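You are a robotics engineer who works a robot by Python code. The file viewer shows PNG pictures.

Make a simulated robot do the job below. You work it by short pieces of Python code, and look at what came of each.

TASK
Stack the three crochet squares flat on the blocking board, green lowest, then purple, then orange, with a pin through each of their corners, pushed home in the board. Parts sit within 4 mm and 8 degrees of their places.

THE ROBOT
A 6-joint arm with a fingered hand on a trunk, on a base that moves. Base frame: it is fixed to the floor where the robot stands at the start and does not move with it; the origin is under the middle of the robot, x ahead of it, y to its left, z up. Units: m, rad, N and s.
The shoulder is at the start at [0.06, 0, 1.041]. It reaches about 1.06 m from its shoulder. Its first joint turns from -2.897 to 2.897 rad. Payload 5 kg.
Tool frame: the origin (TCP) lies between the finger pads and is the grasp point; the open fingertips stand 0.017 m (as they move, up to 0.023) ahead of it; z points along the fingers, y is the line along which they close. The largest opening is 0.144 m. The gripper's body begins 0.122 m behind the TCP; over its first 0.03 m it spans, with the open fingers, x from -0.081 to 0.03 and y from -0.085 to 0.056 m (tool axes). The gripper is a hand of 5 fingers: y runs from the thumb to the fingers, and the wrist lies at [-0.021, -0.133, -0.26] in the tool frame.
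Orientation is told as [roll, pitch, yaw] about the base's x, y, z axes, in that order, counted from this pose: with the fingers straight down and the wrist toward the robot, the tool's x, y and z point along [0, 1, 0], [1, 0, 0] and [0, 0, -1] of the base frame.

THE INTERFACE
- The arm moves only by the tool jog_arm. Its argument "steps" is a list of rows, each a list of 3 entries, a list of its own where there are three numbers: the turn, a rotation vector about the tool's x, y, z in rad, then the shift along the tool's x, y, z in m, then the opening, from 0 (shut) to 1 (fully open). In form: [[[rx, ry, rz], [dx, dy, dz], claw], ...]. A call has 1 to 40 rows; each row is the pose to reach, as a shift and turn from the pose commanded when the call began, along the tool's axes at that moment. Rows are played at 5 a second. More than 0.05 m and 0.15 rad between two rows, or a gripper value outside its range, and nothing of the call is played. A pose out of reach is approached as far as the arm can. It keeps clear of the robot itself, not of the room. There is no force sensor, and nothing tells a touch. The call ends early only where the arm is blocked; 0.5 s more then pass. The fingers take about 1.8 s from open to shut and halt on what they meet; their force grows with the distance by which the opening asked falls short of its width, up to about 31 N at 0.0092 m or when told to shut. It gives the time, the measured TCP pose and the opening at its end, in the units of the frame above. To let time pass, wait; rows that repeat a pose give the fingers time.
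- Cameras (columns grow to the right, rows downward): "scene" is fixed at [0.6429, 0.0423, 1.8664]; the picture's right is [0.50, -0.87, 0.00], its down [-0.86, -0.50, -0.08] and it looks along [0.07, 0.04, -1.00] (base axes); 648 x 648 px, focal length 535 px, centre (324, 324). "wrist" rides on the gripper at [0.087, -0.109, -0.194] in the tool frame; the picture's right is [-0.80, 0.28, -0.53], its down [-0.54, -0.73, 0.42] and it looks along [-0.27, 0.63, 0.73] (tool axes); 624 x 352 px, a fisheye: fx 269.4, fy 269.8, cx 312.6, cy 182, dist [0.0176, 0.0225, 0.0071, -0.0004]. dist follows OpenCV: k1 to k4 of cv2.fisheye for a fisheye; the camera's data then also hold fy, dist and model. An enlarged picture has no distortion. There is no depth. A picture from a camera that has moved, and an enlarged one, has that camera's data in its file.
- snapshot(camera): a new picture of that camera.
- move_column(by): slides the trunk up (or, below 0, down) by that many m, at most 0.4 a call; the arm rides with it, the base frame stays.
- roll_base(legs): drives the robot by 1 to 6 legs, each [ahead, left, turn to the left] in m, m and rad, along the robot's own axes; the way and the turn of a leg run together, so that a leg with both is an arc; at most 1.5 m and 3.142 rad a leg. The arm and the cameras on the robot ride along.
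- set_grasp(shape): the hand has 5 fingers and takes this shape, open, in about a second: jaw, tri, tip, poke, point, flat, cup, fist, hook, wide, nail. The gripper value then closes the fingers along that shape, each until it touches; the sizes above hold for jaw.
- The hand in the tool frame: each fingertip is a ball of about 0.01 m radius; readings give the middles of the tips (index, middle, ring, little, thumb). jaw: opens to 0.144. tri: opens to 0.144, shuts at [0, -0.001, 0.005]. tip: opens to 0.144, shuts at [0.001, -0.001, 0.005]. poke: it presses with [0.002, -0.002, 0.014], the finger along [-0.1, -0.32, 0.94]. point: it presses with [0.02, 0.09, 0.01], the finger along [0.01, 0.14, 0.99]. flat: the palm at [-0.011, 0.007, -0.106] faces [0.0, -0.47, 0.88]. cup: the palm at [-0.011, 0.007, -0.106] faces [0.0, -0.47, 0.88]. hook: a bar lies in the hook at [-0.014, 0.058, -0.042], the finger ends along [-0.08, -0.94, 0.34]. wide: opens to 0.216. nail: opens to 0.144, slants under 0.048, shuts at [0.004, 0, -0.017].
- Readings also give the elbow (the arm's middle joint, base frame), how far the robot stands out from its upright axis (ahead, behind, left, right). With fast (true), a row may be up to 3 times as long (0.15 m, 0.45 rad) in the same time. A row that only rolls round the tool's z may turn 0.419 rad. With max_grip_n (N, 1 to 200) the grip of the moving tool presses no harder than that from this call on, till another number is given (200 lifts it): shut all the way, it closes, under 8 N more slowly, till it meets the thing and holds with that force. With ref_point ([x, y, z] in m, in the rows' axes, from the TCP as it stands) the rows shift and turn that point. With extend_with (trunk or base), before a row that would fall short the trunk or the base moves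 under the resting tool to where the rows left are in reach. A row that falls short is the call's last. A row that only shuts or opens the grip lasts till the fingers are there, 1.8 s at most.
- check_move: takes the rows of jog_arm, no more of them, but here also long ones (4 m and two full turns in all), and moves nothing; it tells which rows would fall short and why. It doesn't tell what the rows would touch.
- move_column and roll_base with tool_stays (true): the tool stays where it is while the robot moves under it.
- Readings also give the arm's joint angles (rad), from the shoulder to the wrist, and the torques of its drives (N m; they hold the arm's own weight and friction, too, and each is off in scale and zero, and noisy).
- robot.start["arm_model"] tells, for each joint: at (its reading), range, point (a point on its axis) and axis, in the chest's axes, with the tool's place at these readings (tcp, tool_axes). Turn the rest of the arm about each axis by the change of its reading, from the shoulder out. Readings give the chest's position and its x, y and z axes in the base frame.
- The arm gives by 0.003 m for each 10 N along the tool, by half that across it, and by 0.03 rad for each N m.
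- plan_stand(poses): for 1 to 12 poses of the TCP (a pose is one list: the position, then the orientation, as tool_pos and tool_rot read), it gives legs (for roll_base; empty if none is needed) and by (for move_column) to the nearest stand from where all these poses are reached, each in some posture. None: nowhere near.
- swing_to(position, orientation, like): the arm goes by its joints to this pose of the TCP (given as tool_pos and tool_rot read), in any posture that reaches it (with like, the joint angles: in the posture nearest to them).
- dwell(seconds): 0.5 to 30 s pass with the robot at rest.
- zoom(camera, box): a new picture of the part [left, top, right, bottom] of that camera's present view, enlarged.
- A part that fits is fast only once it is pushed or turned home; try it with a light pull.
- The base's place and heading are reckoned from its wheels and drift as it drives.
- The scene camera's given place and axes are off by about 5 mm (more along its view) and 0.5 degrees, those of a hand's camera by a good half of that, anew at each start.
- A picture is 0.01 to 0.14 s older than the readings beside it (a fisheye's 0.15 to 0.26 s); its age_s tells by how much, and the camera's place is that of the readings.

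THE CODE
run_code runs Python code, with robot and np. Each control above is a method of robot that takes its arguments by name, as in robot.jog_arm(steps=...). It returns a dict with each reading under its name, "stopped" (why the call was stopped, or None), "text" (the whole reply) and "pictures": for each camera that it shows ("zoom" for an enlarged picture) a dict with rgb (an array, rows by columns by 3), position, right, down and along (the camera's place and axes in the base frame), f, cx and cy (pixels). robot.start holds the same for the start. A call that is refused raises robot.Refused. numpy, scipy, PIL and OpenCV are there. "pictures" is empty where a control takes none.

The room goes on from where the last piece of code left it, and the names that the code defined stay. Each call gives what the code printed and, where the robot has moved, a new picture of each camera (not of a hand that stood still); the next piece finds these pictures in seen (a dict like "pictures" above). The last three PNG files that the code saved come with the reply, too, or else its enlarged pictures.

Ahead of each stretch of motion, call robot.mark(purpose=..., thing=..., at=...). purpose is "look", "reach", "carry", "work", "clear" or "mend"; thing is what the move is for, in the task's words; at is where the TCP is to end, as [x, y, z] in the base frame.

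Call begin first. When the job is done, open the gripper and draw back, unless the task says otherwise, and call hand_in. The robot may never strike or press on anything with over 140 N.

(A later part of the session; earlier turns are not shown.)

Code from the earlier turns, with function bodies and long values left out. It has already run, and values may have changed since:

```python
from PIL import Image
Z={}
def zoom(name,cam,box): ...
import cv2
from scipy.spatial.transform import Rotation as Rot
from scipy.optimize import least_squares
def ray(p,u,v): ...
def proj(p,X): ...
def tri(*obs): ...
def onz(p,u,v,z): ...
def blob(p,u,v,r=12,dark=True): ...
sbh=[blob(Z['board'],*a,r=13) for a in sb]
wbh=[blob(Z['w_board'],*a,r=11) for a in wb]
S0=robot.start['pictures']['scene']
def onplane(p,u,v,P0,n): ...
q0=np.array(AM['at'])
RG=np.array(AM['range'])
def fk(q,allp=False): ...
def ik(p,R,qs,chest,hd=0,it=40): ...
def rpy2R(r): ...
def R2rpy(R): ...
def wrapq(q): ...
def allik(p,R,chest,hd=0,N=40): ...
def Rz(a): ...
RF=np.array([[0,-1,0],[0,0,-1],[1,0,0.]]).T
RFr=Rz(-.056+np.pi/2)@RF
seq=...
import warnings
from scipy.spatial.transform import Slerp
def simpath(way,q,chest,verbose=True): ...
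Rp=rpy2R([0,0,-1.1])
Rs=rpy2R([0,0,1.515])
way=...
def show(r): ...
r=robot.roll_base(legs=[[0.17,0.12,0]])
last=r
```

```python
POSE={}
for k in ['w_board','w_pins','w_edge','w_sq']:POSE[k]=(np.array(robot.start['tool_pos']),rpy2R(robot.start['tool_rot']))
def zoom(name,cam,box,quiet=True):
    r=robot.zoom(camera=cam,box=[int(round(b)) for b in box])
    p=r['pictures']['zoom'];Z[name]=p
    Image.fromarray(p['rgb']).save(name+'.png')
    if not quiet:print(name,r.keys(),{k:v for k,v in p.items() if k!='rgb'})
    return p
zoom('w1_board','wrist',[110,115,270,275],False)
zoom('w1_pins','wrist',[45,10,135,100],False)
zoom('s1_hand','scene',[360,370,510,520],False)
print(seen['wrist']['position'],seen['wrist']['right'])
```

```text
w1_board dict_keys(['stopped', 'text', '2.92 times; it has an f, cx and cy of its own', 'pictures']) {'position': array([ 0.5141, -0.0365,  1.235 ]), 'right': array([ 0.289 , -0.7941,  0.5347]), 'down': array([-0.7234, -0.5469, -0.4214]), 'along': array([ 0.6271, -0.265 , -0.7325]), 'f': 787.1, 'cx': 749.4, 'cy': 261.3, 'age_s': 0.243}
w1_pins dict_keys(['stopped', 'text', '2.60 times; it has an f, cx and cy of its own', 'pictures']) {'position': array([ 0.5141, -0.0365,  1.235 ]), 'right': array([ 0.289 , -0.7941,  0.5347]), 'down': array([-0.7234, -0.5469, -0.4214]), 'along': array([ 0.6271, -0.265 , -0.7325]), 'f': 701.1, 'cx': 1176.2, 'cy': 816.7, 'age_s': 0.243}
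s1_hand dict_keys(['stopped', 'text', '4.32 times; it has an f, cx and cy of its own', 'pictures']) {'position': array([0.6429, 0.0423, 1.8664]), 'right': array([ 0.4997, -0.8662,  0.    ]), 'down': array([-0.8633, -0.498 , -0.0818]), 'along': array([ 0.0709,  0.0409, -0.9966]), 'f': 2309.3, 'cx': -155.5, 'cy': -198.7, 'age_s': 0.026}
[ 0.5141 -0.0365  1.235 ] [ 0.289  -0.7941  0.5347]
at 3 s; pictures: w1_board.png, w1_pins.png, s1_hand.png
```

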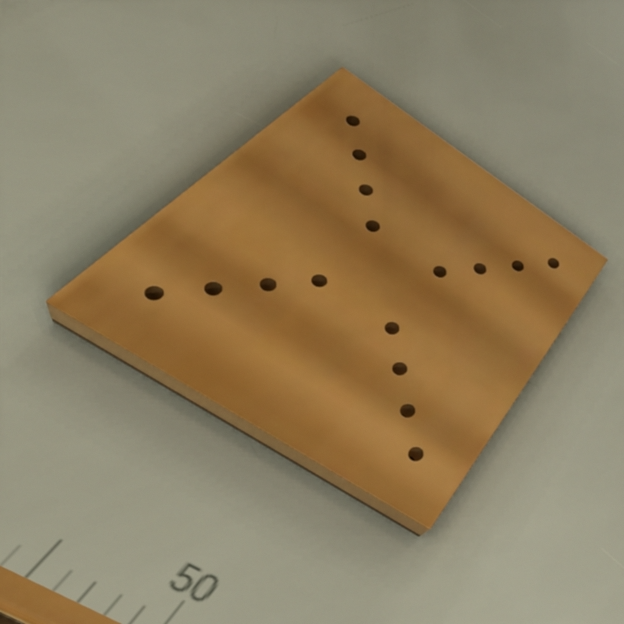

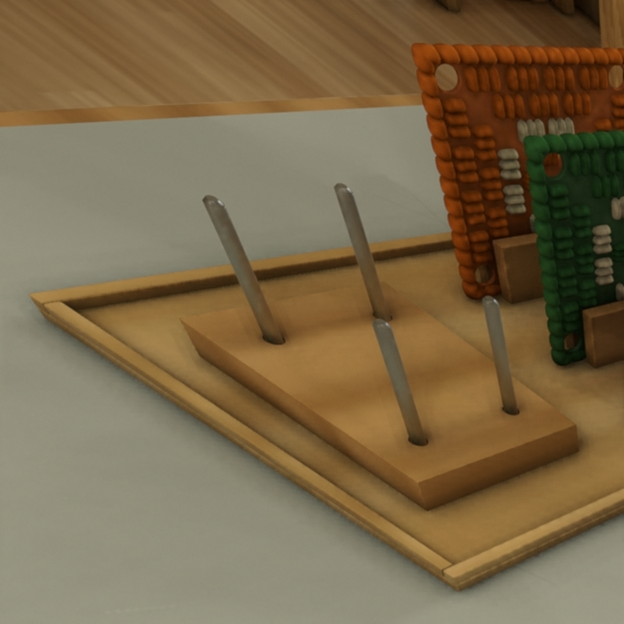

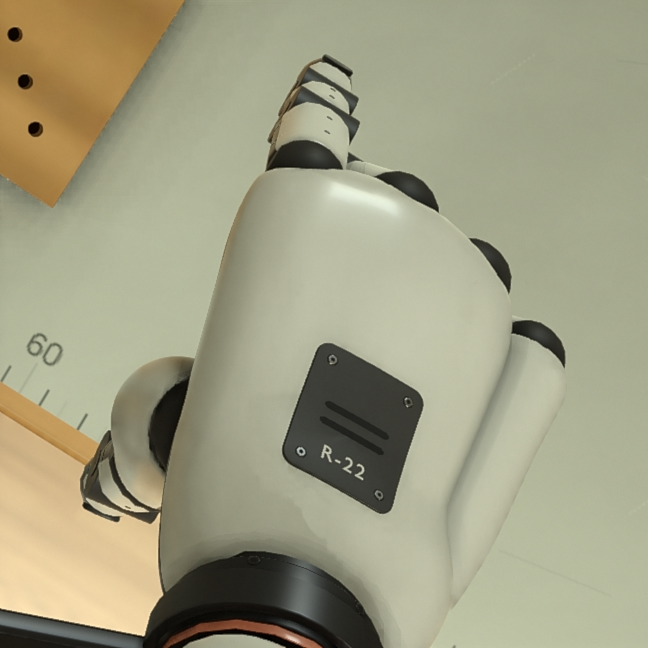

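```python
def meas(r):return np.array(r['tool_pos']),rpy2R(r['tool_rot'])
CP,CR=meas(last);CG=1.0
for k in ['w1_board','w1_pins']:POSE[k]=meas(last)
LOG=[]
def rows_for(ps,Rs_,gs):
    return [[Rot.from_matrix(CR.T@R).as_rotvec().tolist(),(CR.T@(np.array(p)-CP)).tolist(),float(g)] for p,R,g in zip(ps,Rs_,gs)]
def play(ps,Rs_,gs,**kw):
    global CP,CR,CG,last
    r=robot.jog_arm(steps=rows_for(ps,Rs_,gs),**kw)
    last=r;LOG.append({k:v for k,v in r.items() if k!='pictures'})
    if r['stopped']:
        print('STOPPED',r['text']);CP,CR=meas(r);CG=gs[-1]
    else:CP,CR,CG=np.array(ps[-1],float),Rs_[-1],gs[-1]
    p,R=meas(r)
    print('t',r['clock'],'pos',p,'err mm',((p-CP)*1000).round(1),'rot err',Rot.from_matrix(R@CR.T).as_rotvec().round(4),'w',r['grip_width'],'tips',r['fingertips'][0],r['fingertips'][4])
    return r
def plan(way,v=0.04,w=0.12,blend=0.25):
    # way: list of (p,R,g); rounded corners and eased ends
    P=[CP];RR=[CR];G=[CG]
    for p,R,g in way:
        P.append(np.array(p,float));RR.append(RR[-1] if R is None else R);G.append(G[-1] if g is None else g)
    L=[max(np.linalg.norm(P[i+1]-P[i])/v,np.linalg.norm(Rot.from_matrix(RR[i].T@RR[i+1]).as_rotvec())/w,1e-3) for i in range(len(way))]
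    s=np.r_[0,np.cumsum(L)];sl=Slerp(s,Rot.from_matrix(RR));P=np.array(P)
    n=int(np.ceil(s[-1]+1.0))
    vel=np.ones(n)
    if n>2:vel[0]=vel[-1]=0.5
    t=np.cumsum(vel)/vel.sum()*s[-1];t[-1]=s[-1]
    ps=[];Rs_=[];gs=[]
    for ti in t:
        h=min(blend*4,ti,s[-1]-ti);tt=np.clip(ti+np.linspace(-h,h,9),0,s[-1])
        ps.append(np.array([np.interp(tt,s,P[:,k]).mean() for k in range(3)]));Rs_.append(sl(tt).mean().as_matrix());gs.append(float(np.interp(ti,s,G)))
    return ps,Rs_,gs
def go(way,v=0.04,w=0.12,blend=0.25,**kw):
    return play(*plan(way,v,w,blend),**kw)
def wzoom(name,X,half=30):
    p=robot.snapshot(camera='wrist')['pictures']['wrist']
    u,v=proj(p,X)[0]
    u=np.clip(u,half,624-half);v=np.clip(v,half,352-half)
    z=zoom(name,'wrist',[u-half,v-half,u+half,v+half]);POSE[name]=meas(last);return z
robot.mark(purpose='reach',thing='first pin',at=[0.764,0.281,0.895])
r=go([([0.695,0.08,1.0],rpy2R([0,0,-0.6]),0.55)])
wzoom('w2_board',[0.7,0,0.84],105)
wzoom('w2_pins',[0.79,0.31,0.87],50)
```

```text
t 4.8 pos [0.6941 0.0811 0.9958] err mm [-0.9  1.1 -4.2] rot err [-0.0028 -0.0005  0.004 ] w 0.0794 tips [0.0016, 0.0481, 0.0056] [0.0001, -0.0506, 0.0049]
at 5 s; pictures: scene, wrist, w2_board.png, w2_pins.png
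```

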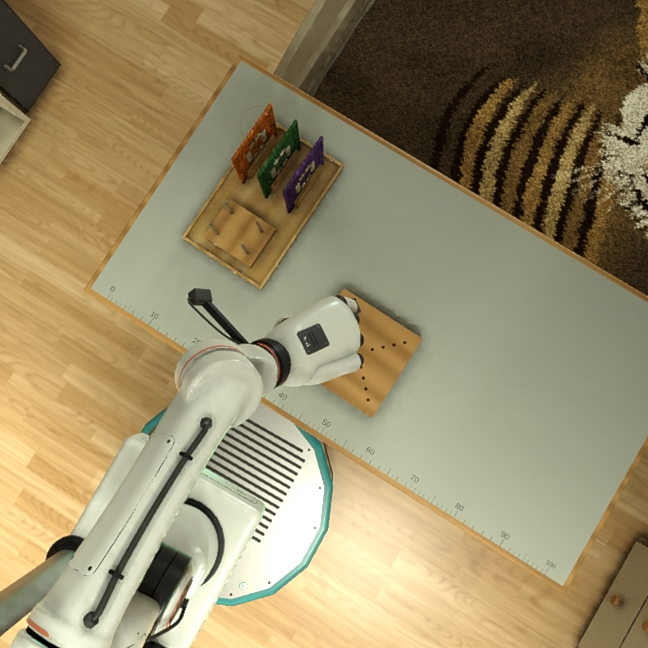

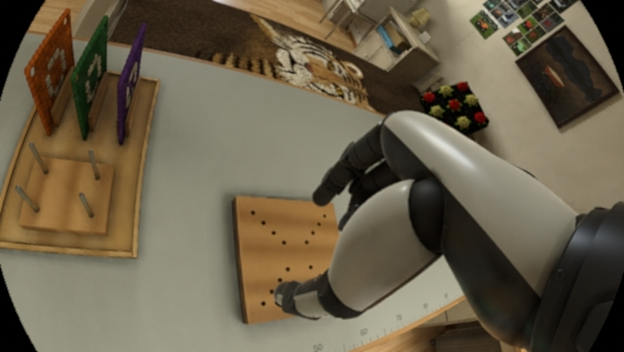

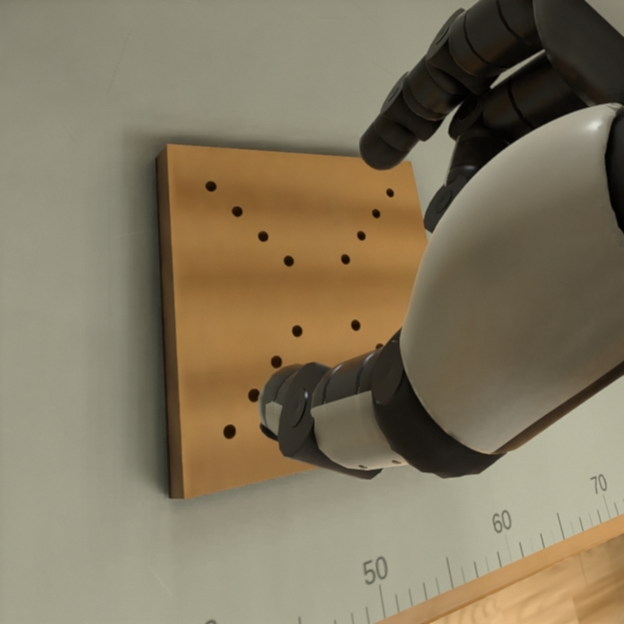

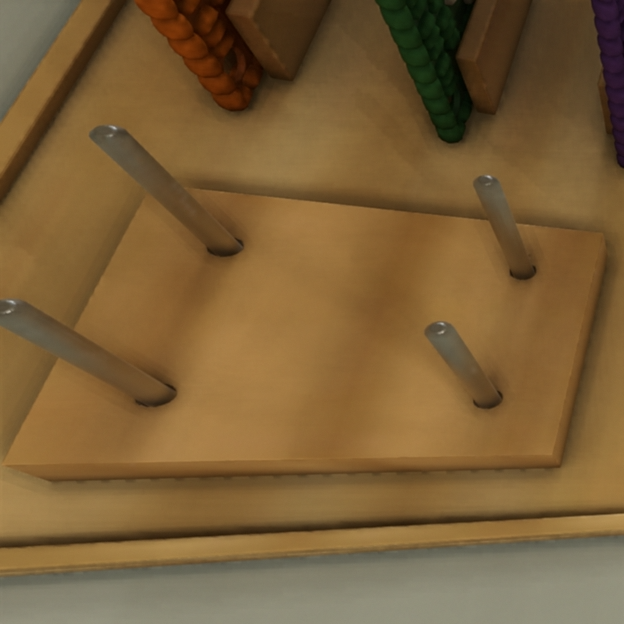

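```python
print(last['text'])
HL=np.array([(sx*d,sy*d,0) for sx,sy in [(1,1),(1,-1),(-1,-1),(-1,1)] for d in (.065,.05,.035,.02)])
OBS=[] # (view, pointname, u, v, sigma px)
for i,(a,b) in enumerate(zip(sbh,wbh)):
    OBS.append(('board',f'h{i}',a[0],a[1],.4));OBS.append(('w_board',f'h{i}',b[0],b[1],.4))
for i,a in enumerate([(353,121),(359,155),(366,190),(373,226),(553,263),(518,266),(480,268),(440,272),(416,454),(408,411),(400,369),(392,328),(154,293),(213,289),(268,285),(319,281)]):
    b=blob(Z['w1_board'],*a,r=13);OBS.append(('w1_board',f'h{i}',b[0],b[1],.4))
for i,a in {0:(211,186),1:(237,211),2:(263,236),3:(289,261),4:(390,193),5:(376,213),6:(361,236),7:(346,259),11:(356,325),12:(229,431),15:(297,331)}.items():
    b=blob(Z['w2_board'],*a,r=9);OBS.append(('w2_board',f'h{i}',b[0],b[1],.4))
# pins: A far-left, B near-left, C far-right, D near-right
for v,d in {'pins':dict(At=(270,130),Bt=(180,262),Ct=(456,250),Dt=(366,382),Ab=(305,191),Bb=(220,315),Cb=(481,304),Db=(397,428)),
            'w_pins':dict(At=(257,97),Bt=(180,91),Ct=(353,178),Dt=(287,179),Ab=(277,201),Bb=(210,204),Cb=(362,269),Db=(303,277)),
            'w1_pins':dict(At=(342,187),Bt=(211,199),Ct=(490,300),Dt=(381,322),Ab=(382,317),Bb=(273,339),Cb=(511,410),Db=(418,440)),
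            'w2_pins':dict(At=(107,131),Bt=(7,306),Ct=(485,181),Dt=(438,328),Ab=(225,247),Bb=(155,395),Cb=(523,272),Db=(487,399))}.items():
    for k,uv in d.items():OBS.append((v,k,uv[0]+.5,uv[1]+.5,1.5))
def camR(p):
    R=np.stack([p['right'],p['down'],p['along']],1);U,_,Vt=np.linalg.svd(R);return U@Vt
def corr(p,d,pre=None):
    R=camR(p);pos=p['position']+R@d[:3];R=R@Rot.from_rotvec(d[3:]).as_matrix()
    if pre is not None:
        Q=Rot.from_rotvec(pre[3:]).as_matrix();pos=pos+pre[:3];R=Q@R
    o=dict(p);o.update(position=pos,right=R[:,0],down=R[:,1],along=R[:,2]);return o
def stop_of(v):return v.split('_')[0] if v[0]=='w' else 's'
def ba(verbose=True):
    global HE,SC,BD,PTS,VE,HOLES
    stops=sorted({stop_of(o[0]) for o in OBS}-{'s'});free=sorted({o[1] for o in OBS if o[1][0]!='h'})
    init={k:(PTS[k] if 'PTS' in globals() and k in PTS else tri(*[(Z[o[0]],o[2],o[3]) for o in OBS if o[1]==k])[0]) for k in free}
    x0=np.r_[np.zeros(12),.7014,-.0007,.8395,-.056,np.zeros(6*len(stops)),np.concatenate([init[k] for k in free])]
    def un(x):
        ve={s:x[16+6*i:22+6*i] for i,s in enumerate(stops)};b=16+6*len(stops)
        pts={k:x[b+3*i:b+3*i+3] for i,k in enumerate(free)}
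        H=HL@Rz(x[15]).T+x[12:15]
        for i in range(16):pts[f'h{i}']=H[i]
        return x[:6],x[6:12],ve,pts
    def f(x):
        he,sc,ve,pts=un(x);res=[]
        cams={v:(corr(Z[v],sc) if stop_of(v)=='s' else corr(Z[v],he,ve[stop_of(v)])) for v in {o[0] for o in OBS}}
        for v,k,u,w,s in OBS:res+=list((proj(cams[v],pts[k])[0]-(u,w))/s)
        res+=list(he/np.r_[[.003]*3,[.005]*3]);res+=list(sc/np.r_[.007,.007,.01,.01,.01,.01])
        for s in stops:res+=list(ve[s]/(np.r_[.005,.005,.0005,.0015,.0015,.008] if s=='w' else np.r_[[.0005]*3,[.0015]*3]))
        return np.array(res)
    s=least_squares(f,x0,loss='soft_l1',f_scale=2,x_scale=1e-3)
    HE,SC,VE,PTS=un(s.x);BD=s.x[12:16]
    sd=np.sqrt(np.diag(np.linalg.inv(s.jac.T@s.jac)))
    if verbose:
        r=f(s.x)
        print('HE',HE,'sd',sd[:6]);print('SC',SC);print('BD',BD,sd[12:16])
        for k in stops:print(k,VE[k])
        for k in free:print(k,PTS[k])
        for v in sorted({o[0] for o in OBS}):print(v,round(float(np.sqrt(np.mean([r[2*i:2*i+2]**2 for i,o in enumerate(OBS) if o[0]==v]))),2),end='; ')
ba()
```

```text
clock: 4.8
tool_pos: [0.6941, 0.0811, 0.9958]
tool_rot: [-0.002, -0.002, -0.596]
grip_width: 0.0794
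shape: tip
fingertips: [[0.0016, 0.0481, 0.0056], [-0.0133, -0.0043, -0.0671], [-0.0346, -0.0098, -0.0789], [-0.0516, -0.0128, -0.0884], [0.0001, -0.0506, 0.0049]]
joint angles: [-0.052, -0.255, 0.0, 2.255, -0.82, 0.81, 0.827]
joint torques: [-0.01, -18.67, 0.33, -16.67, -0.78, -1.77, -0.06]
elbow: [0.1821, 0.1182, 1.3957]
joints allow a turn about the tool's z of: [3.316, -0.349]
trunk travel left (down, up): [-0.45, 0.14]
robot x, y, heading: [0.1721, 0.1176, 0.006]
stands out: [0.593, 0.319, 0.319, 0.319]
chest position: [0.1739, 0.1176, 1.0416]
chest axes: [[1.0, 0.005, -0.0004], [-0.005, 1.0, -0.0003], [0.0004, 0.0004, 1.0]]
HE [-0.0018  0.0005 -0.0013  0.0045  0.0006 -0.0003] sd [0.0023 0.002  0.0024 0.0025 0.0021 0.0031]
SC [ 0.0044  0.0019 -0.0028  0.0061 -0.0053  0.0064]
BD [ 0.7034  0.0036  0.8434 -0.0595] [0.0015 0.0016 0.003  0.004 ]
w [ 0.0036  0.0029  0.0003 -0.0001 -0.0009  0.0016]
w1 [-0.0001 -0.0001  0.0004  0.0003  0.0003  0.0003]
w2 [ 0.      0.0001 -0.0009  0.      0.0003 -0.0001]
Ab [0.8206 0.3531 0.8447]
At [0.8205 0.3525 0.91  ]
Bb [0.7706 0.3563 0.8447]
Bt [0.7704 0.3551 0.9105]
Cb [0.8161 0.2826 0.8452]
Ct [0.8163 0.2827 0.9093]
Db [0.7663 0.2861 0.8449]
Dt [0.7664 0.2859 0.9096]
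board 0.24; pins 0.25; w1_board 0.27; w1_pins 0.37; w2_board 0.23; w2_pins 0.26; w_board 0.5; w_pins 0.33;
at 5 s; pictures: none, as the robot has not moved
```

```python
Rp=rpy2R([0,0,-1.1])
D=PTS['Dt']
r=go([([D[0]-.005,D[1]-.02,0.975],Rp,0.22),([D[0],D[1],0.938],Rp,0.2)],v=0.035)
wzoom('w3_pins',[0.785,0.305,0.875],70)
wzoom('w3_tips',[D[0],D[1],0.92],40)
```

```text
t 7.5 pos [0.7672 0.2849 0.9352] err mm [ 0.8 -1.  -2.8] rot err [0.0018 0.0009 0.003 ] w 0.0307 tips [-0.0005, 0.0231, 0.0053] [-0.0001, -0.0257, 0.0044]
at 8 s; pictures: scene, wrist, w3_pins.png, w3_tips.png
```

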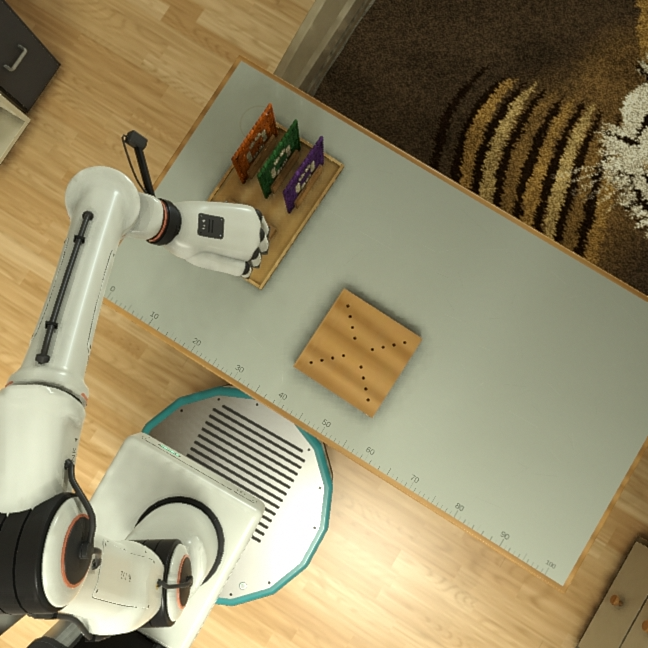

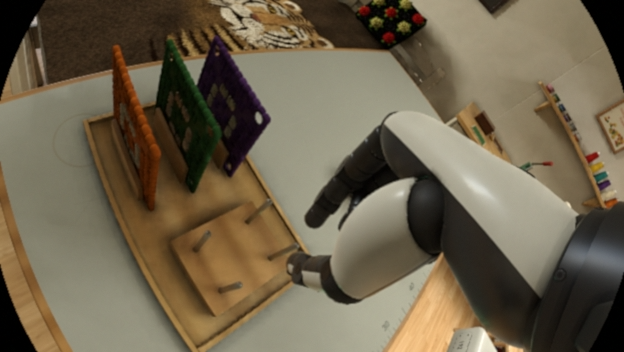

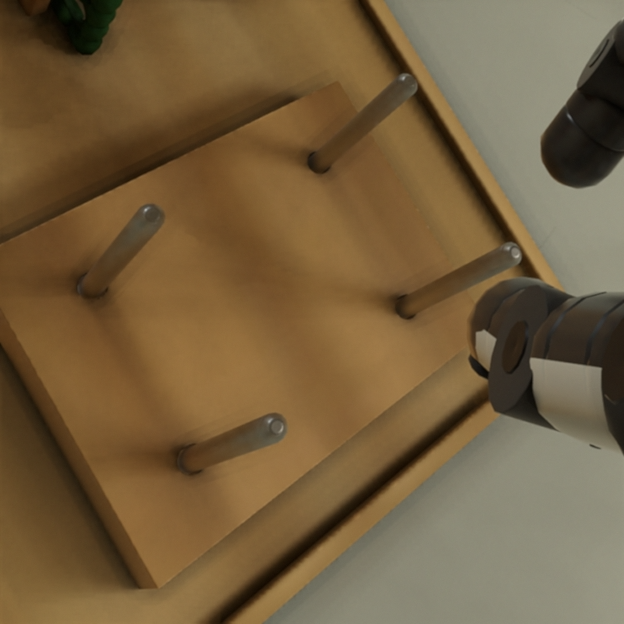

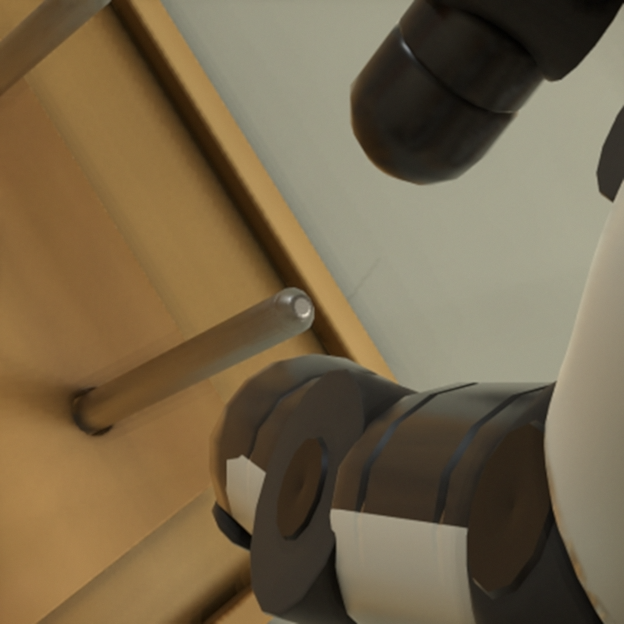

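```python
for k,uv in dict(At=(150,213),Bt=(277,426),Ct=(408,81),Dt=(514,252),Ab=(93,285),Bb=(192,459),Cb=(319,162),Db=(405,307)).items():OBS.append(('w3_pins',k,uv[0]+.5,uv[1]+.5,1.2))
ba()
def overlay(name,items,out=None,scale=1):
    p=corr(Z[name],HE) if name[0]=='w' else corr(Z[name],SC)
    im=np.ascontiguousarray(Z[name]['rgb'].copy())
    if scale!=1:im=cv2.resize(im,None,fx=scale,fy=scale,interpolation=cv2.INTER_CUBIC)
    for kind,X,rad,col in items:
        X=np.array(X,float)
        if kind=='ball':
            d=X-p['position'];d/=np.linalg.norm(d);a=np.cross(d,[1,0,0]);a/=np.linalg.norm(a);b=np.cross(d,a)
            t=np.linspace(0,2*np.pi,60);C=X+rad*(np.outer(np.cos(t),a)+np.outer(np.sin(t),b))
        elif kind=='ring':
            t=np.linspace(0,2*np.pi,60);C=X+rad*np.stack([np.cos(t),np.sin(t),0*t],1)
        else:C=X
        uv=(proj(p,C)*scale-.5)*16
        cv2.polylines(im,[uv.astype(np.int32)],False,col,1,cv2.LINE_AA,4)
    Image.fromarray(im).save((out or name+'_o')+'.png')
p,R=meas(last)
tips=[p+R@np.array(last['fingertips'][i]) for i in (0,4)]
overlay('w3_tips',[('ball',t,.01,(0,255,0)) for t in tips]+[('ring',PTS['Dt'],.003,(255,0,0)),('ring',PTS['Db'],.004,(255,0,0))])
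print('pin in tool',R.T@(PTS['Dt']-p))
```

```text
HE [-0.001   0.0021 -0.0015  0.0041  0.0006  0.0005] sd [0.0022 0.0018 0.0023 0.0024 0.002  0.0029]
SC [ 0.0036  0.0018 -0.0029  0.0044 -0.0041  0.0072]
BD [ 0.7021  0.0023  0.8435 -0.0604] [0.0011 0.0014 0.003  0.0037]
w [ 0.0032  0.0032  0.0003 -0.     -0.001   0.0015]
w1 [-0.0003  0.      0.0005  0.0005  0.0005  0.0002]
w2 [ 0.0004 -0.0003 -0.001  -0.001  -0.0004 -0.0005]
w3 [-0.0001  0.0003 -0.0001  0.0011  0.0003  0.0004]
Ab [0.8191 0.351  0.846 ]
At [0.8196 0.3511 0.9101]
Bb [0.7693 0.3543 0.8459]
Bt [0.7694 0.3538 0.9103]
Cb [0.8148 0.2811 0.8455]
Ct [0.8151 0.2812 0.9097]
Db [0.7651 0.2846 0.8452]
Dt [0.7651 0.2844 0.9099]
board 0.23; pins 0.3; w1_board 0.29; w1_pins 0.41; w2_board 0.21; w2_pins 0.37; w3_pins 0.26; w_board 0.51; w_pins 0.42; pin in tool [-0.0021 -0.0005  0.0253]
at 8 s; pictures: w3_tips_o.png
```

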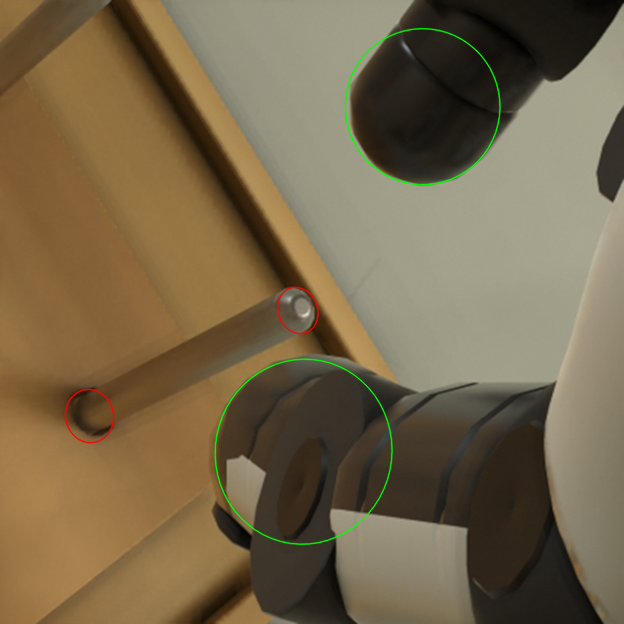

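```python
def tool_of(X,r=None):
    p,R=meas(r or last);return R.T@(np.array(X)-p)
p,R=meas(last)
tgt=np.r_[PTS['Dt'][:2],0.893]-Rp@np.array([0.0002,-0.001,0])
off=CP-p;off[2]=0.002
r=go([(tgt+off*[.5,.5,1],Rp,0.12)],v=0.015)
print(tool_of(PTS['Dt']),tool_of(PTS['Db']))
wzoom('w4_tips',[D[0],D[1],0.885],45)
def tipballs():
    p,R=meas(last);return [('ball',p+R@np.array(last['fingertips'][i]),.01,(0,255,0)) for i in (0,4)]
overlay('w4_tips',tipballs()+[('ring',PTS['Dt'],.003,(255,0,0)),('ring',PTS['Db'],.0035,(255,0,0))])
```

```text
t 8.8 pos [0.765  0.2844 0.8932] err mm [ 0.   0.5 -1.8] rot err [0.0018 0.0009 0.003 ] w 0.0196 tips [0.0012, 0.0133, 0.0034] [0.0008, -0.0165, 0.003]
[ 0.0001 -0.     -0.0167] [ 0.0002 -0.0001  0.048 ]
at 9 s; pictures: scene, wrist, w4_tips.png, w4_tips_o.png
```

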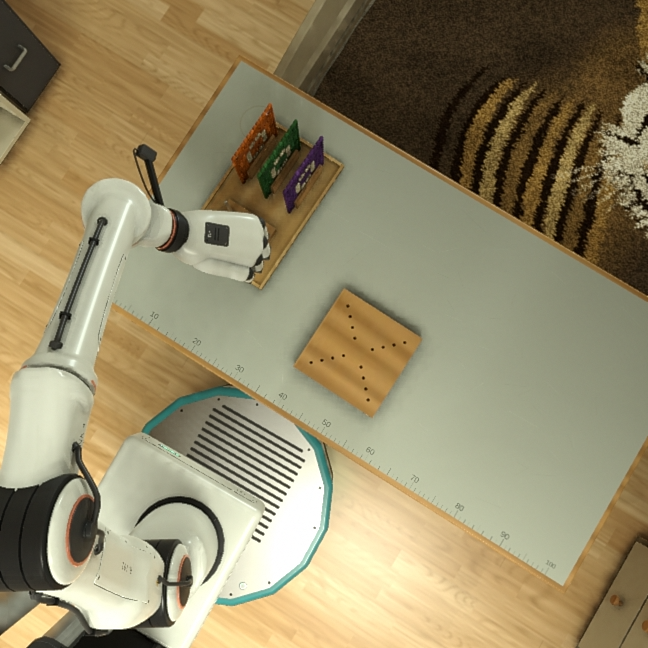

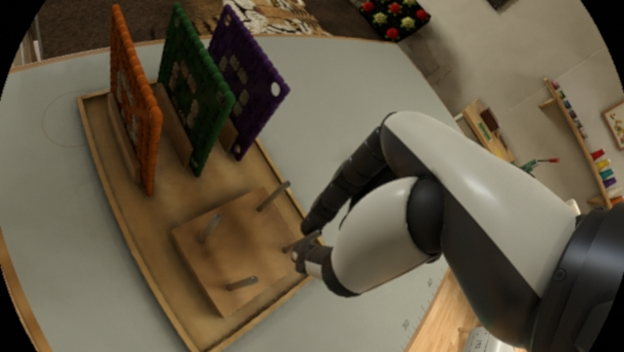

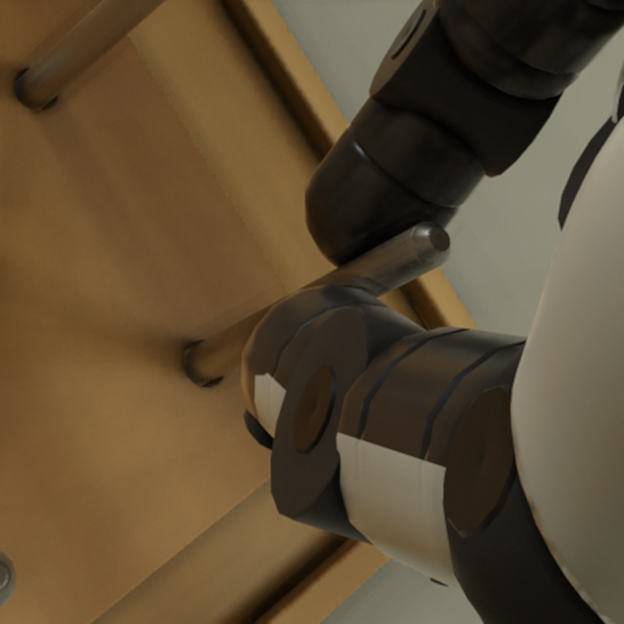

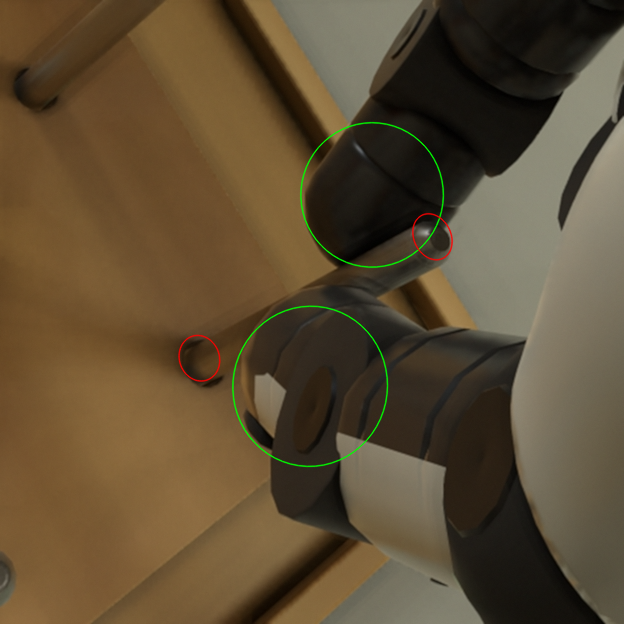

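```python
r=play([CP],[CR],[0.0],max_grip_n=15)
wzoom('w5_tips',[D[0],D[1],0.885],45)
print(last['text'])
```

```text
t 9.7 pos [0.765  0.2844 0.8934] err mm [ 0.   0.5 -1.6] rot err [0.0018 0.0009 0.003 ] w 0.0152 tips [0.0027, 0.0117, 0.0036] [0.0013, -0.0115, 0.0024]
clock: 9.7
tool_pos: [0.765, 0.2844, 0.8934]
tool_rot: [0.0, 0.002, -1.097]
grip_width: 0.0152
shape: tip
fingertips: [[0.0027, 0.0117, 0.0036], [-0.012, -0.0051, -0.0804], [-0.0361, -0.0072, -0.0923], [-0.0527, -0.0084, -0.0993], [0.0013, -0.0115, 0.0024]]
joint angles: [-0.539, 0.379, 0.0, 1.796, -1.098, 1.344, 1.634]
joint torques: [-0.22, -35.79, 0.42, -13.59, -1.28, 0.23, 0.01]
elbow: [0.3766, 0.2037, 1.3522]
joints allow a turn about the tool's z of: [2.443, -1.047]
trunk travel left (down, up): [-0.45, 0.14]
robot x, y, heading: [0.1721, 0.1176, 0.006]
stands out: [0.647, 0.319, 0.339, 0.319]
chest position: [0.1751, 0.1196, 1.041]
chest axes: [[1.0, 0.005, -0.001], [-0.005, 1.0, -0.0011], [0.001, 0.0011, 1.0]]
at 10 s; pictures: scene, wrist, w5_tips.png
```

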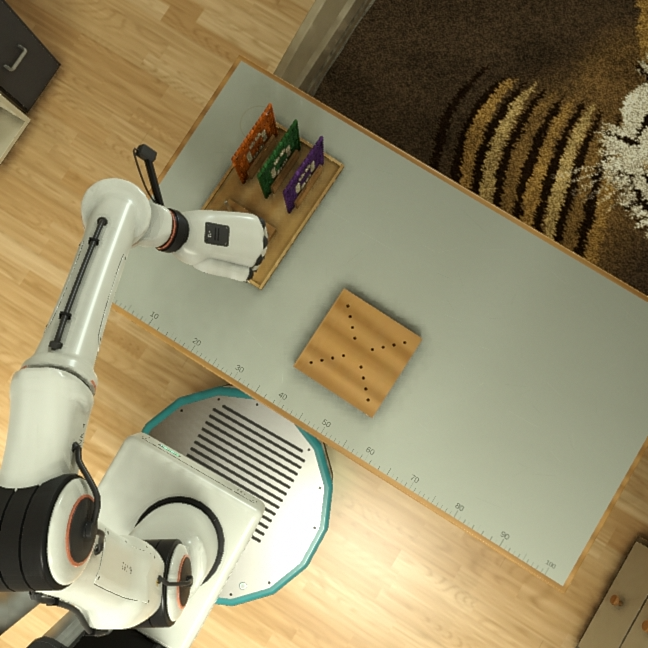

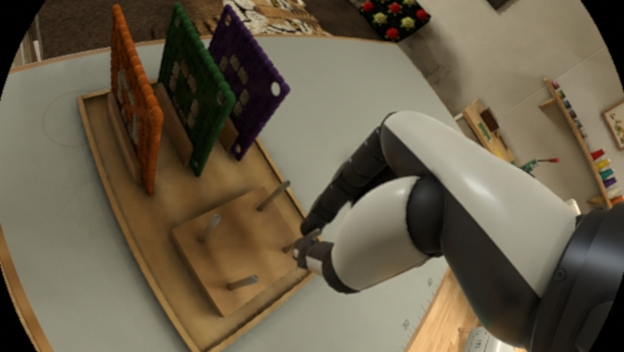

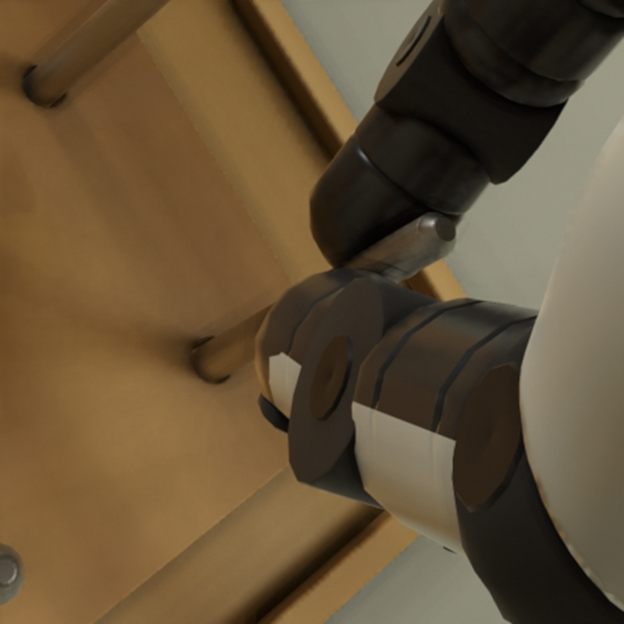

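```python
grasp1=meas(last)
robot.mark(purpose='carry',thing='first pin',at=[0.755,0.049,0.895])
p0=CP.copy()
r=play([p0+[0,0,z] for z in (.004,.011,.02,.03,.042,.05)],[CR]*6,[0]*6)
def pinzoom(name,half=42):
    p,R=meas(last);return wzoom(name,p+R@np.array([0,0,0.018]),half)
pinzoom('w6_pin')
```

```text
t 11.4 pos [0.7632 0.2837 0.9459] err mm [-1.8 -0.2  0.9] rot err [0.0018 0.0009 0.003 ] w 0.0152 tips [0.0027, 0.0117, 0.0036] [0.0013, -0.0115, 0.0024]
at 11 s; pictures: scene, wrist, w6_pin.png
```

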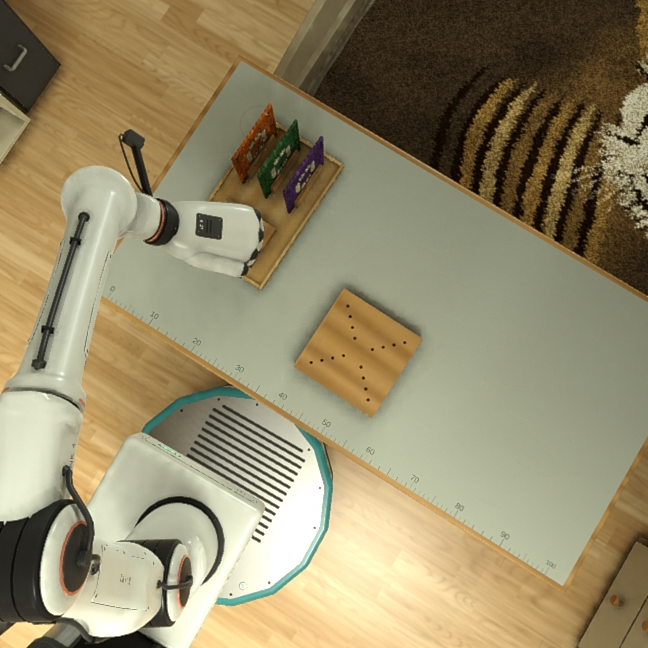

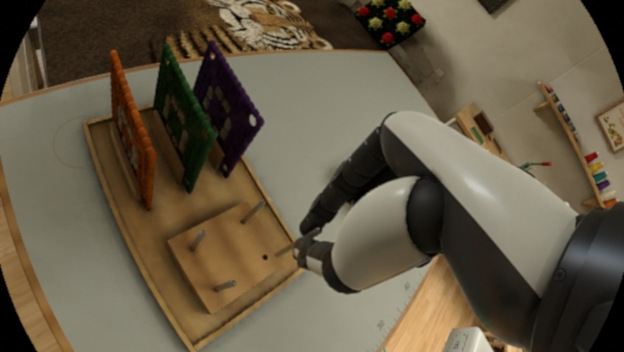

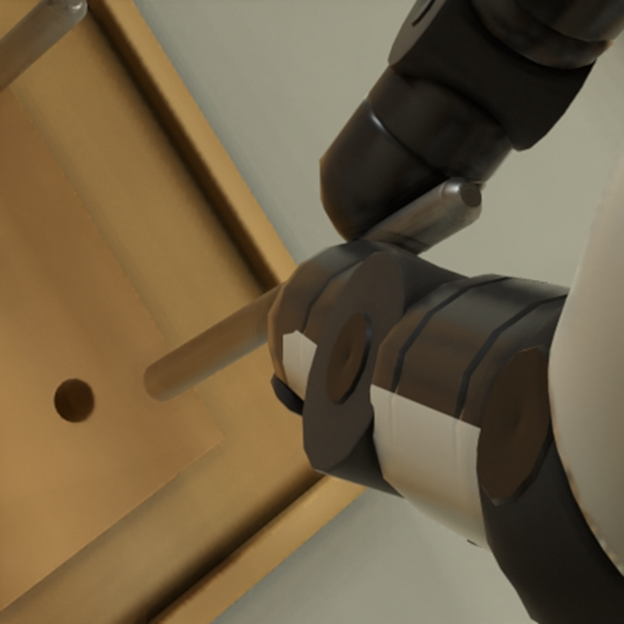

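```python
for k in ['w_board','w1_board','w2_board','w3_pins','w4_tips','w5_tips','w6_pin']:
    p,R=POSE[k];c=Z[k]
    print(k,R.T@(c['position']-p),R.T@c['right'],R.T@c['along'])
def toolcam(name):
    p,R=POSE[name];c=corr(Z[name],HE);o=dict(c)
    o.update(position=R.T@(c['position']-p),right=R.T@c['right'],down=R.T@c['down'],along=R.T@c['along']);return o
c=toolcam('w6_pin')
print('top',onz(c,470.5,195.5,-0.0167))
print('top w5',onz(toolcam('w5_tips'),444.5,229.5,-0.0167),'w4',onz(toolcam('w4_tips'),439.5,238.5,-0.0167))
for z in (.06,.063,.066):print('bot',onz(c,158,384,z))
print('hole',blob(Z['w6_pin'],74,400,28))
z=zoom('w6_pinb','wrist',[262,222,326,286]);POSE['w6_pinb']=meas(last);print(z['f'])
```

```text
w_board [ 0.0854 -0.1095 -0.1929] [-0.7971  0.2845 -0.5325] [-0.2671  0.6248  0.7338]
w1_board [ 0.0861 -0.1106 -0.192 ] [-0.7958  0.2848 -0.5345] [-0.2668  0.6275  0.7315]
w2_board [ 0.0869 -0.11   -0.1955] [-0.7961  0.2842 -0.5343] [-0.2678  0.6263  0.7321]
w3_pins [ 0.0867 -0.1091 -0.1935] [-0.7959  0.2841 -0.5346] [-0.2678  0.6268  0.7318]
w4_tips [ 0.0865 -0.1084 -0.1931] [-0.7963  0.2823 -0.535 ] [-0.269   0.6269  0.7311]
w5_tips [ 0.0864 -0.1084 -0.193 ] [-0.7963  0.2823 -0.535 ] [-0.2687  0.6271  0.731 ]
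w6_pin [ 0.0871 -0.1083 -0.193 ] [-0.7968  0.2828 -0.534 ] [-0.2684  0.6261  0.732 ]
top [ 0.0006  0.0021 -0.0167]
top w5 [-0.0003  0.0013 -0.0167] w4 [-0.0009  0.0003 -0.0167]
bot [ 0.0024 -0.0051  0.06  ]
bot [ 0.0014 -0.0039  0.063 ]
bot [ 0.0004 -0.0026  0.066 ]
hole (np.float64(74.76596727277739), np.float64(400.8304425163977), np.float64(43.175654809630124))
2327.8
at 11 s; pictures: w6_pinb.png
```

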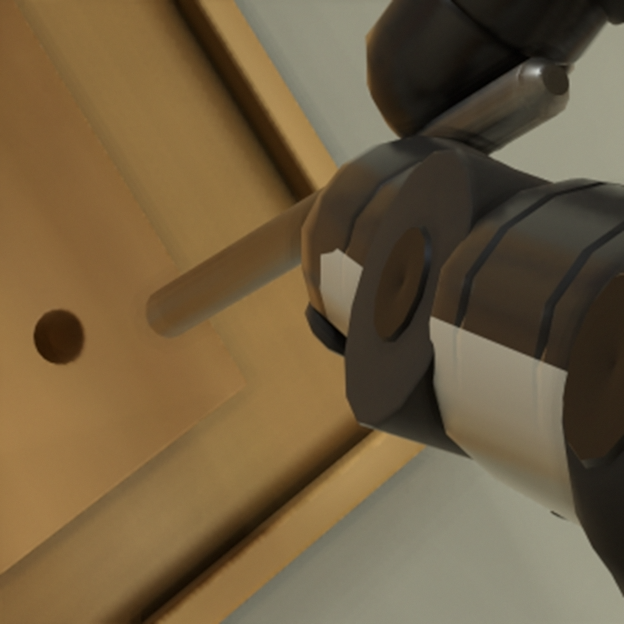

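```python
ks=['w_board','w1_board','w2_board','w3_pins','w4_tips','w5_tips','w6_pin']
MP=np.mean([POSE[k][1].T@(Z[k]['position']-POSE[k][0]) for k in ks],0)
MR=Rot.from_matrix([POSE[k][1].T@camR(Z[k]) for k in ks]).mean().as_matrix()
print(MP,MR.T)
MP=np.array([0.0867,-0.1091,-0.1936])
def toolcam(name):
    o=dict(Z[name]);o.update(position=MP,right=MR[:,0],down=MR[:,1],along=MR[:,2]);return corr(o,HE)
def campose(name):
    c=Z[name];R=camR(c)@MR.T;return c['position']-R@MP,R
for k,uv in [('w4_tips',(439.5,238.5)),('w5_tips',(444.5,229.5)),('w6_pin',(470.5,195.5)),('w6_pinb',(555,80))]:
    print(k,'top',onz(toolcam(k),*uv,-0.0167),campose(k)[0])
for k,uv in [('w4_tips',(203.5,364)),('w5_tips',(213,360))]:print(k,'mouth',onz(toolcam(k),*uv,0.048))
def crop(name,box,s=4,gain=True):
    a=Z[name]['rgb'][box[1]:box[3],box[0]:box[2]].astype(float)
    if gain:
        lo=np.percentile(a,0.5,axis=(0,1));hi=np.percentile(a,99.5,axis=(0,1));a=np.clip((a-lo)/(hi-lo),0,1)*255
    return cv2.resize(a.astype(np.uint8),None,fx=s,fy=s,interpolation=cv2.INTER_CUBIC)
Image.fromarray(np.hstack([crop('w6_pinb',[130,200,290,360]),crop('w6_pinb',[430,20,590,180])])).save('c.png')
```

```text
[ 0.0865 -0.1092 -0.1933] [[-0.7963  0.2836 -0.5342]
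 [-0.5423 -0.726   0.4229]
 [-0.2679  0.6265  0.7319]]
w4_tips top [-0.0007 -0.0002 -0.0167] [0.765  0.2835 0.8928]
w5_tips top [-0.0001  0.0008 -0.0167] [0.765  0.2834 0.8929]
w6_pin top [-0.0001  0.0018 -0.0167] [0.7639 0.2833 0.9452]
w6_pinb top [ 0.      0.0018 -0.0167] [0.7639 0.2833 0.9452]
w4_tips mouth [-0.0005 -0.0012  0.048 ]
w5_tips mouth [-0.0007 -0.0004  0.048 ]
at 11 s; pictures: c.png
```

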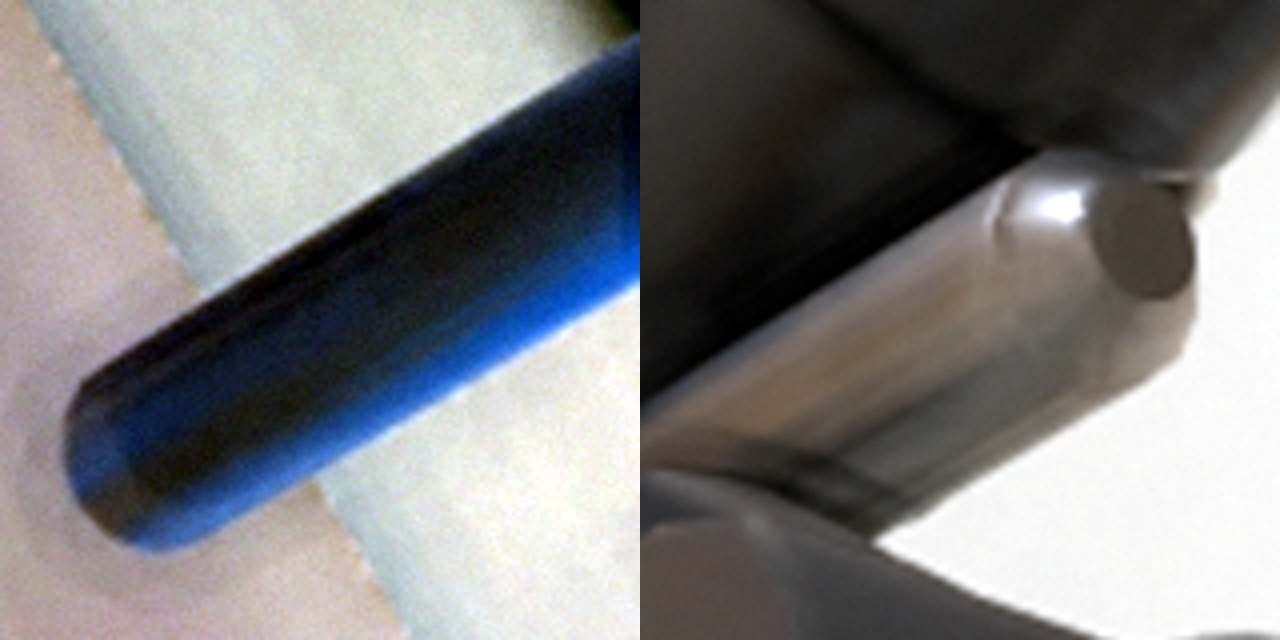

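```python
from scipy.ndimage import gaussian_filter,map_coordinates
from scipy.optimize import minimize
CH=0.0016;RT=0.0016
def frame(a):
    u=np.cross(a,[0,1,0]);u/=np.linalg.norm(u);return u,np.cross(a,u)
def pin_sil(c,top,bot,r=.003,spans=((0.004,0.014),(0.056,None)),cap=True,n=14):
    # silhouette sample points + outward normals (image)
    a=bot-top;L=np.linalg.norm(a);a=a/L
    v=top-c['position'];s=np.cross(a,v);s/=np.linalg.norm(s);w=np.cross(s,a)
    if w@v<0:w=-w
    P=[];Q=[]
    for s0,s1 in spans:
        for t in np.linspace(s0,(L-CH-.0005) if s1 is None else s1,n):
            for sg in (1,-1):P.append(top+a*t+sg*r*s);Q.append(top+a*t+sg*(r+1e-4)*s)
    if cap:
        for th in np.linspace(-1.2,1.2,n+1):
            d=-w*np.cos(th)+s*np.sin(th)
            P.append(bot-a*CH+r*d);Q.append(bot-a*CH+(r+1e-4)*d)
    p=proj(c,np.array(P));q=proj(c,np.array(Q))-p
    return p,q/np.linalg.norm(q,axis=1)[:,None]
def edge_score(im,p,nn,h=1.0):
    a=np.stack([map_coordinates(im[...,k],[(p[:,1]+h*nn[:,1])-.5,(p[:,0]+h*nn[:,0])-.5],order=1,mode='nearest')-map_coordinates(im[...,k],[(p[:,1]-h*nn[:,1])-.5,(p[:,0]-h*nn[:,0])-.5],order=1,mode='nearest') for k in range(3)],1)
    return np.sqrt(np.linalg.norm(a,axis=1))
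def sm(name,s=1.2):return gaussian_filter(Z[name]['rgb'].astype(float),(s,s,0))
def fitpin(name,top,L,g,r=.003,free_r=False,spans=((0.056,None),)):
    c=toolcam(name);im=sm(name)
    def B(x):return np.r_[x[:2]*1e-3,top[2]+np.sqrt(L*L-((x[:2]*1e-3-top[:2])**2).sum())]
    def f(x):return -edge_score(im,*pin_sil(c,top,B(x),x[2]*1e-3 if free_r else r,spans)).mean()
    best=min(([g[0]*1e3+dx,g[1]*1e3+dy,r*1e3] for dx in np.arange(-2,2.1,.25) for dy in np.arange(-2,2.1,.25)),key=lambda x:f(np.array(x)))
    s=minimize(f,best,method='Nelder-Mead',options=dict(initial_simplex=np.array(best)+np.r_[np.zeros((1,3)),np.eye(3)*.15],xatol=.005,fatol=1e-4))
    return B(s.x),s.x[2],s.fun
def drawpin(name,top,bot,r=.003,extra=[],spans=((0.004,0.014),(0.056,None))):
    c=toolcam(name);p,_=pin_sil(c,top,bot,r,spans)
    im=cv2.resize(Z[name]['rgb'],None,fx=2,fy=2,interpolation=cv2.INTER_CUBIC)
    for u,v in p:cv2.circle(im,(int(u*2),int(v*2)),1,(0,255,0),-1)
    for u,v in proj(c,np.array([top,bot])):cv2.circle(im,(int(u*2),int(v*2)),2,(255,0,0),-1)
    for C in extra:
        for u,v in proj(c,C):cv2.circle(im,(int(u*2),int(v*2)),1,(0,255,255),-1)
    Image.fromarray(im).save(name+'_o.png')
top=onz(toolcam('w6_pinb'),555,80,-0.0167)
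for L,g in [(.080,(.0017,-.0046)),(.085,(0,-.0025))]:
    b,rr,fs=fitpin('w6_pinb',top,L,g,free_r=True);print(L,b,rr,fs,(b-top)/L)
drawpin('w6_pinb',top,b,rr*1e-3)
# radius from the pin standing in the block (depth known)
c=corr(Z['w3_tips'],HE,VE['w3']);im=sm('w3_tips')
def f(x):
    return -edge_score(im,*pin_sil(c,PTS['Dt']+np.r_[x[0]*1e-3,0,0],PTS['Db']+np.r_[x[1]*1e-3,0,0],x[2]*1e-3,((0.004,0.058),),False,40)).mean()
best=min(([a,b_,rr] for a in np.arange(-1,1.1,.25) for b_ in np.arange(-1,1.1,.25) for rr in (2.6,2.8,3)),key=f)
print(minimize(f,best,method='Nelder-Mead').x)
```

```text
0.08 [ 0.0011 -0.0045  0.063 ] 2.898981160046388 -4.477896048074306 [ 0.0137 -0.0786  0.9968]
0.085 [-0.0007 -0.0022  0.0682] 2.9447388105529555 -4.486519868335891 [-0.0079 -0.0477  0.9988]
[-0.0291  0.0404  2.9536]
at 11 s; pictures: w6_pinb_o.png
```

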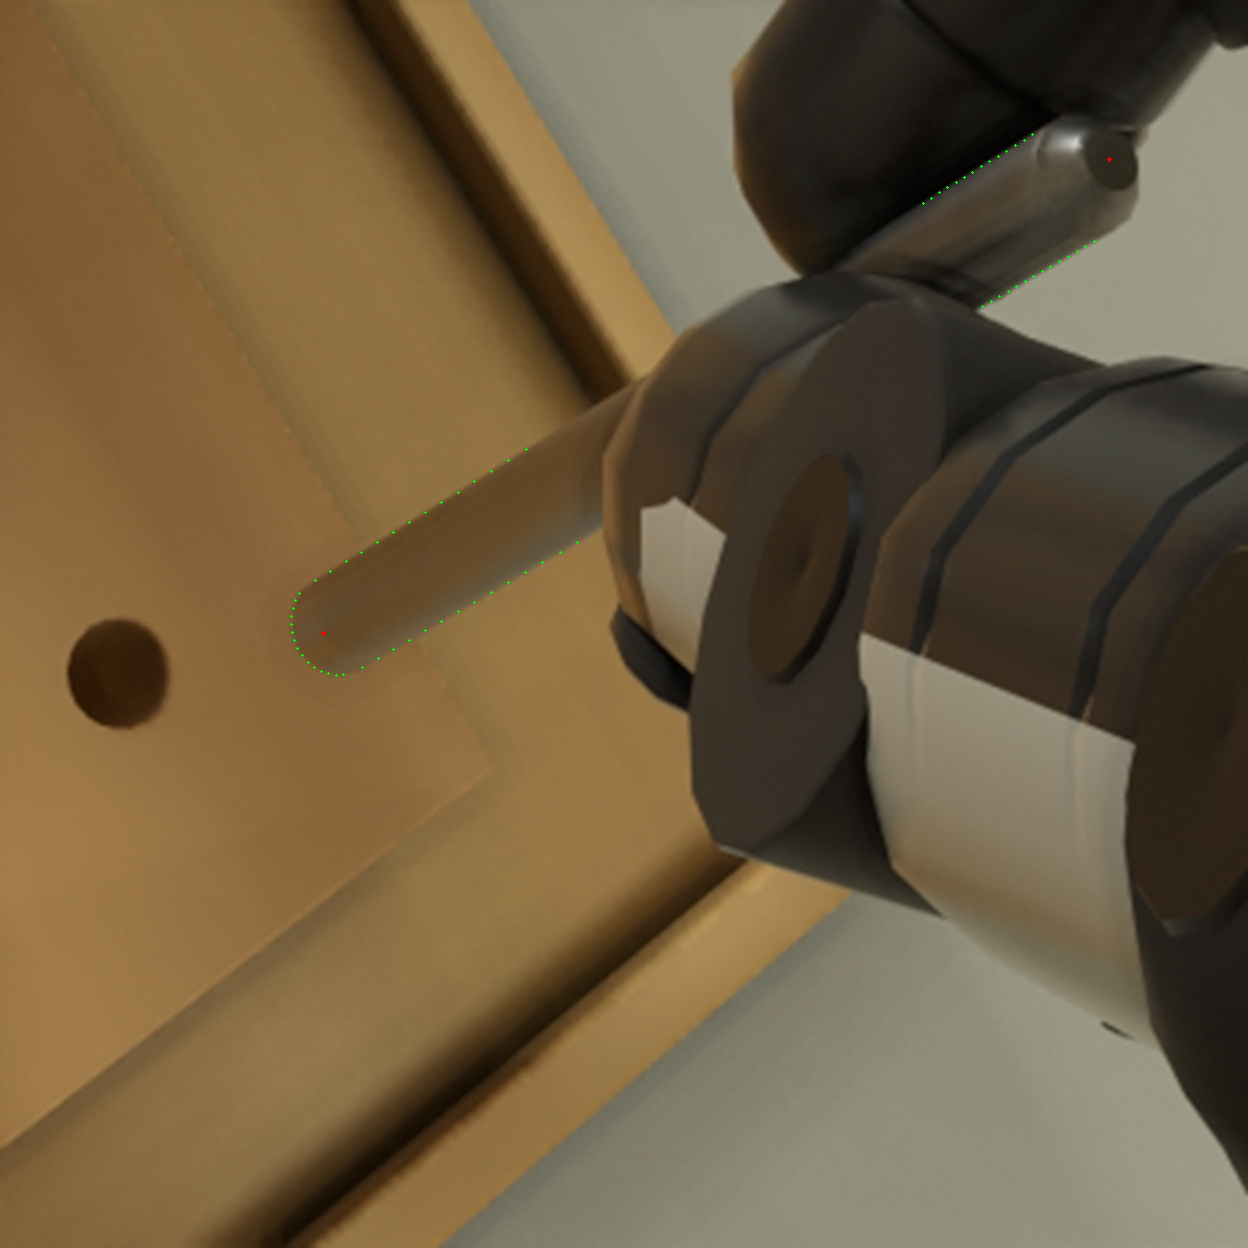

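```python
LP=0.084
bot,_,_=fitpin('w6_pinb',top,LP,(0,-.0027),r=.00295)
def plumb(top,bot,R=None):
    R=Rp if R is None else R
    a=R@(bot-top);a/=np.linalg.norm(a);ax=np.cross(a,[0,0,-1.])
    return Rot.from_rotvec(ax/np.linalg.norm(ax)*np.arcsin(np.linalg.norm(ax))).as_matrix()@R
Ri=plumb(top,bot);print(bot,R2rpy(Ri))
H=PTS['h1'];print(H)
tgt=H+[0,0,0.014]-Ri@bot
r=go([(np.r_[(tgt[:2]*.85+CP[:2]*.15),0.952],Ri,0),(tgt+[0,0,.002],Ri,0)],v=0.03)
wzoom('w7_board',[0.71,0.0,0.8435],90)
def tipzoom(name,box=[252,222,328,298]):
    z=zoom(name,'wrist',box);POSE[name]=meas(last);return z
tipzoom('w7_pin')
```

```text
[-0.0003 -0.0026  0.0672] [ 0.0043 -0.053  -1.1001]
[0.755  0.0492 0.8435]
t 13.9 pos [0.7513 0.0503 0.928 ] err mm [-3.3  0.2  1.3] rot err [0.0061 0.0057 0.003 ] w 0.0126 tips [0.0014, 0.0102, 0.004] [0.0025, -0.0108, 0.0023]
at 14 s; pictures: scene, wrist, w7_board.png, w7_pin.png
```

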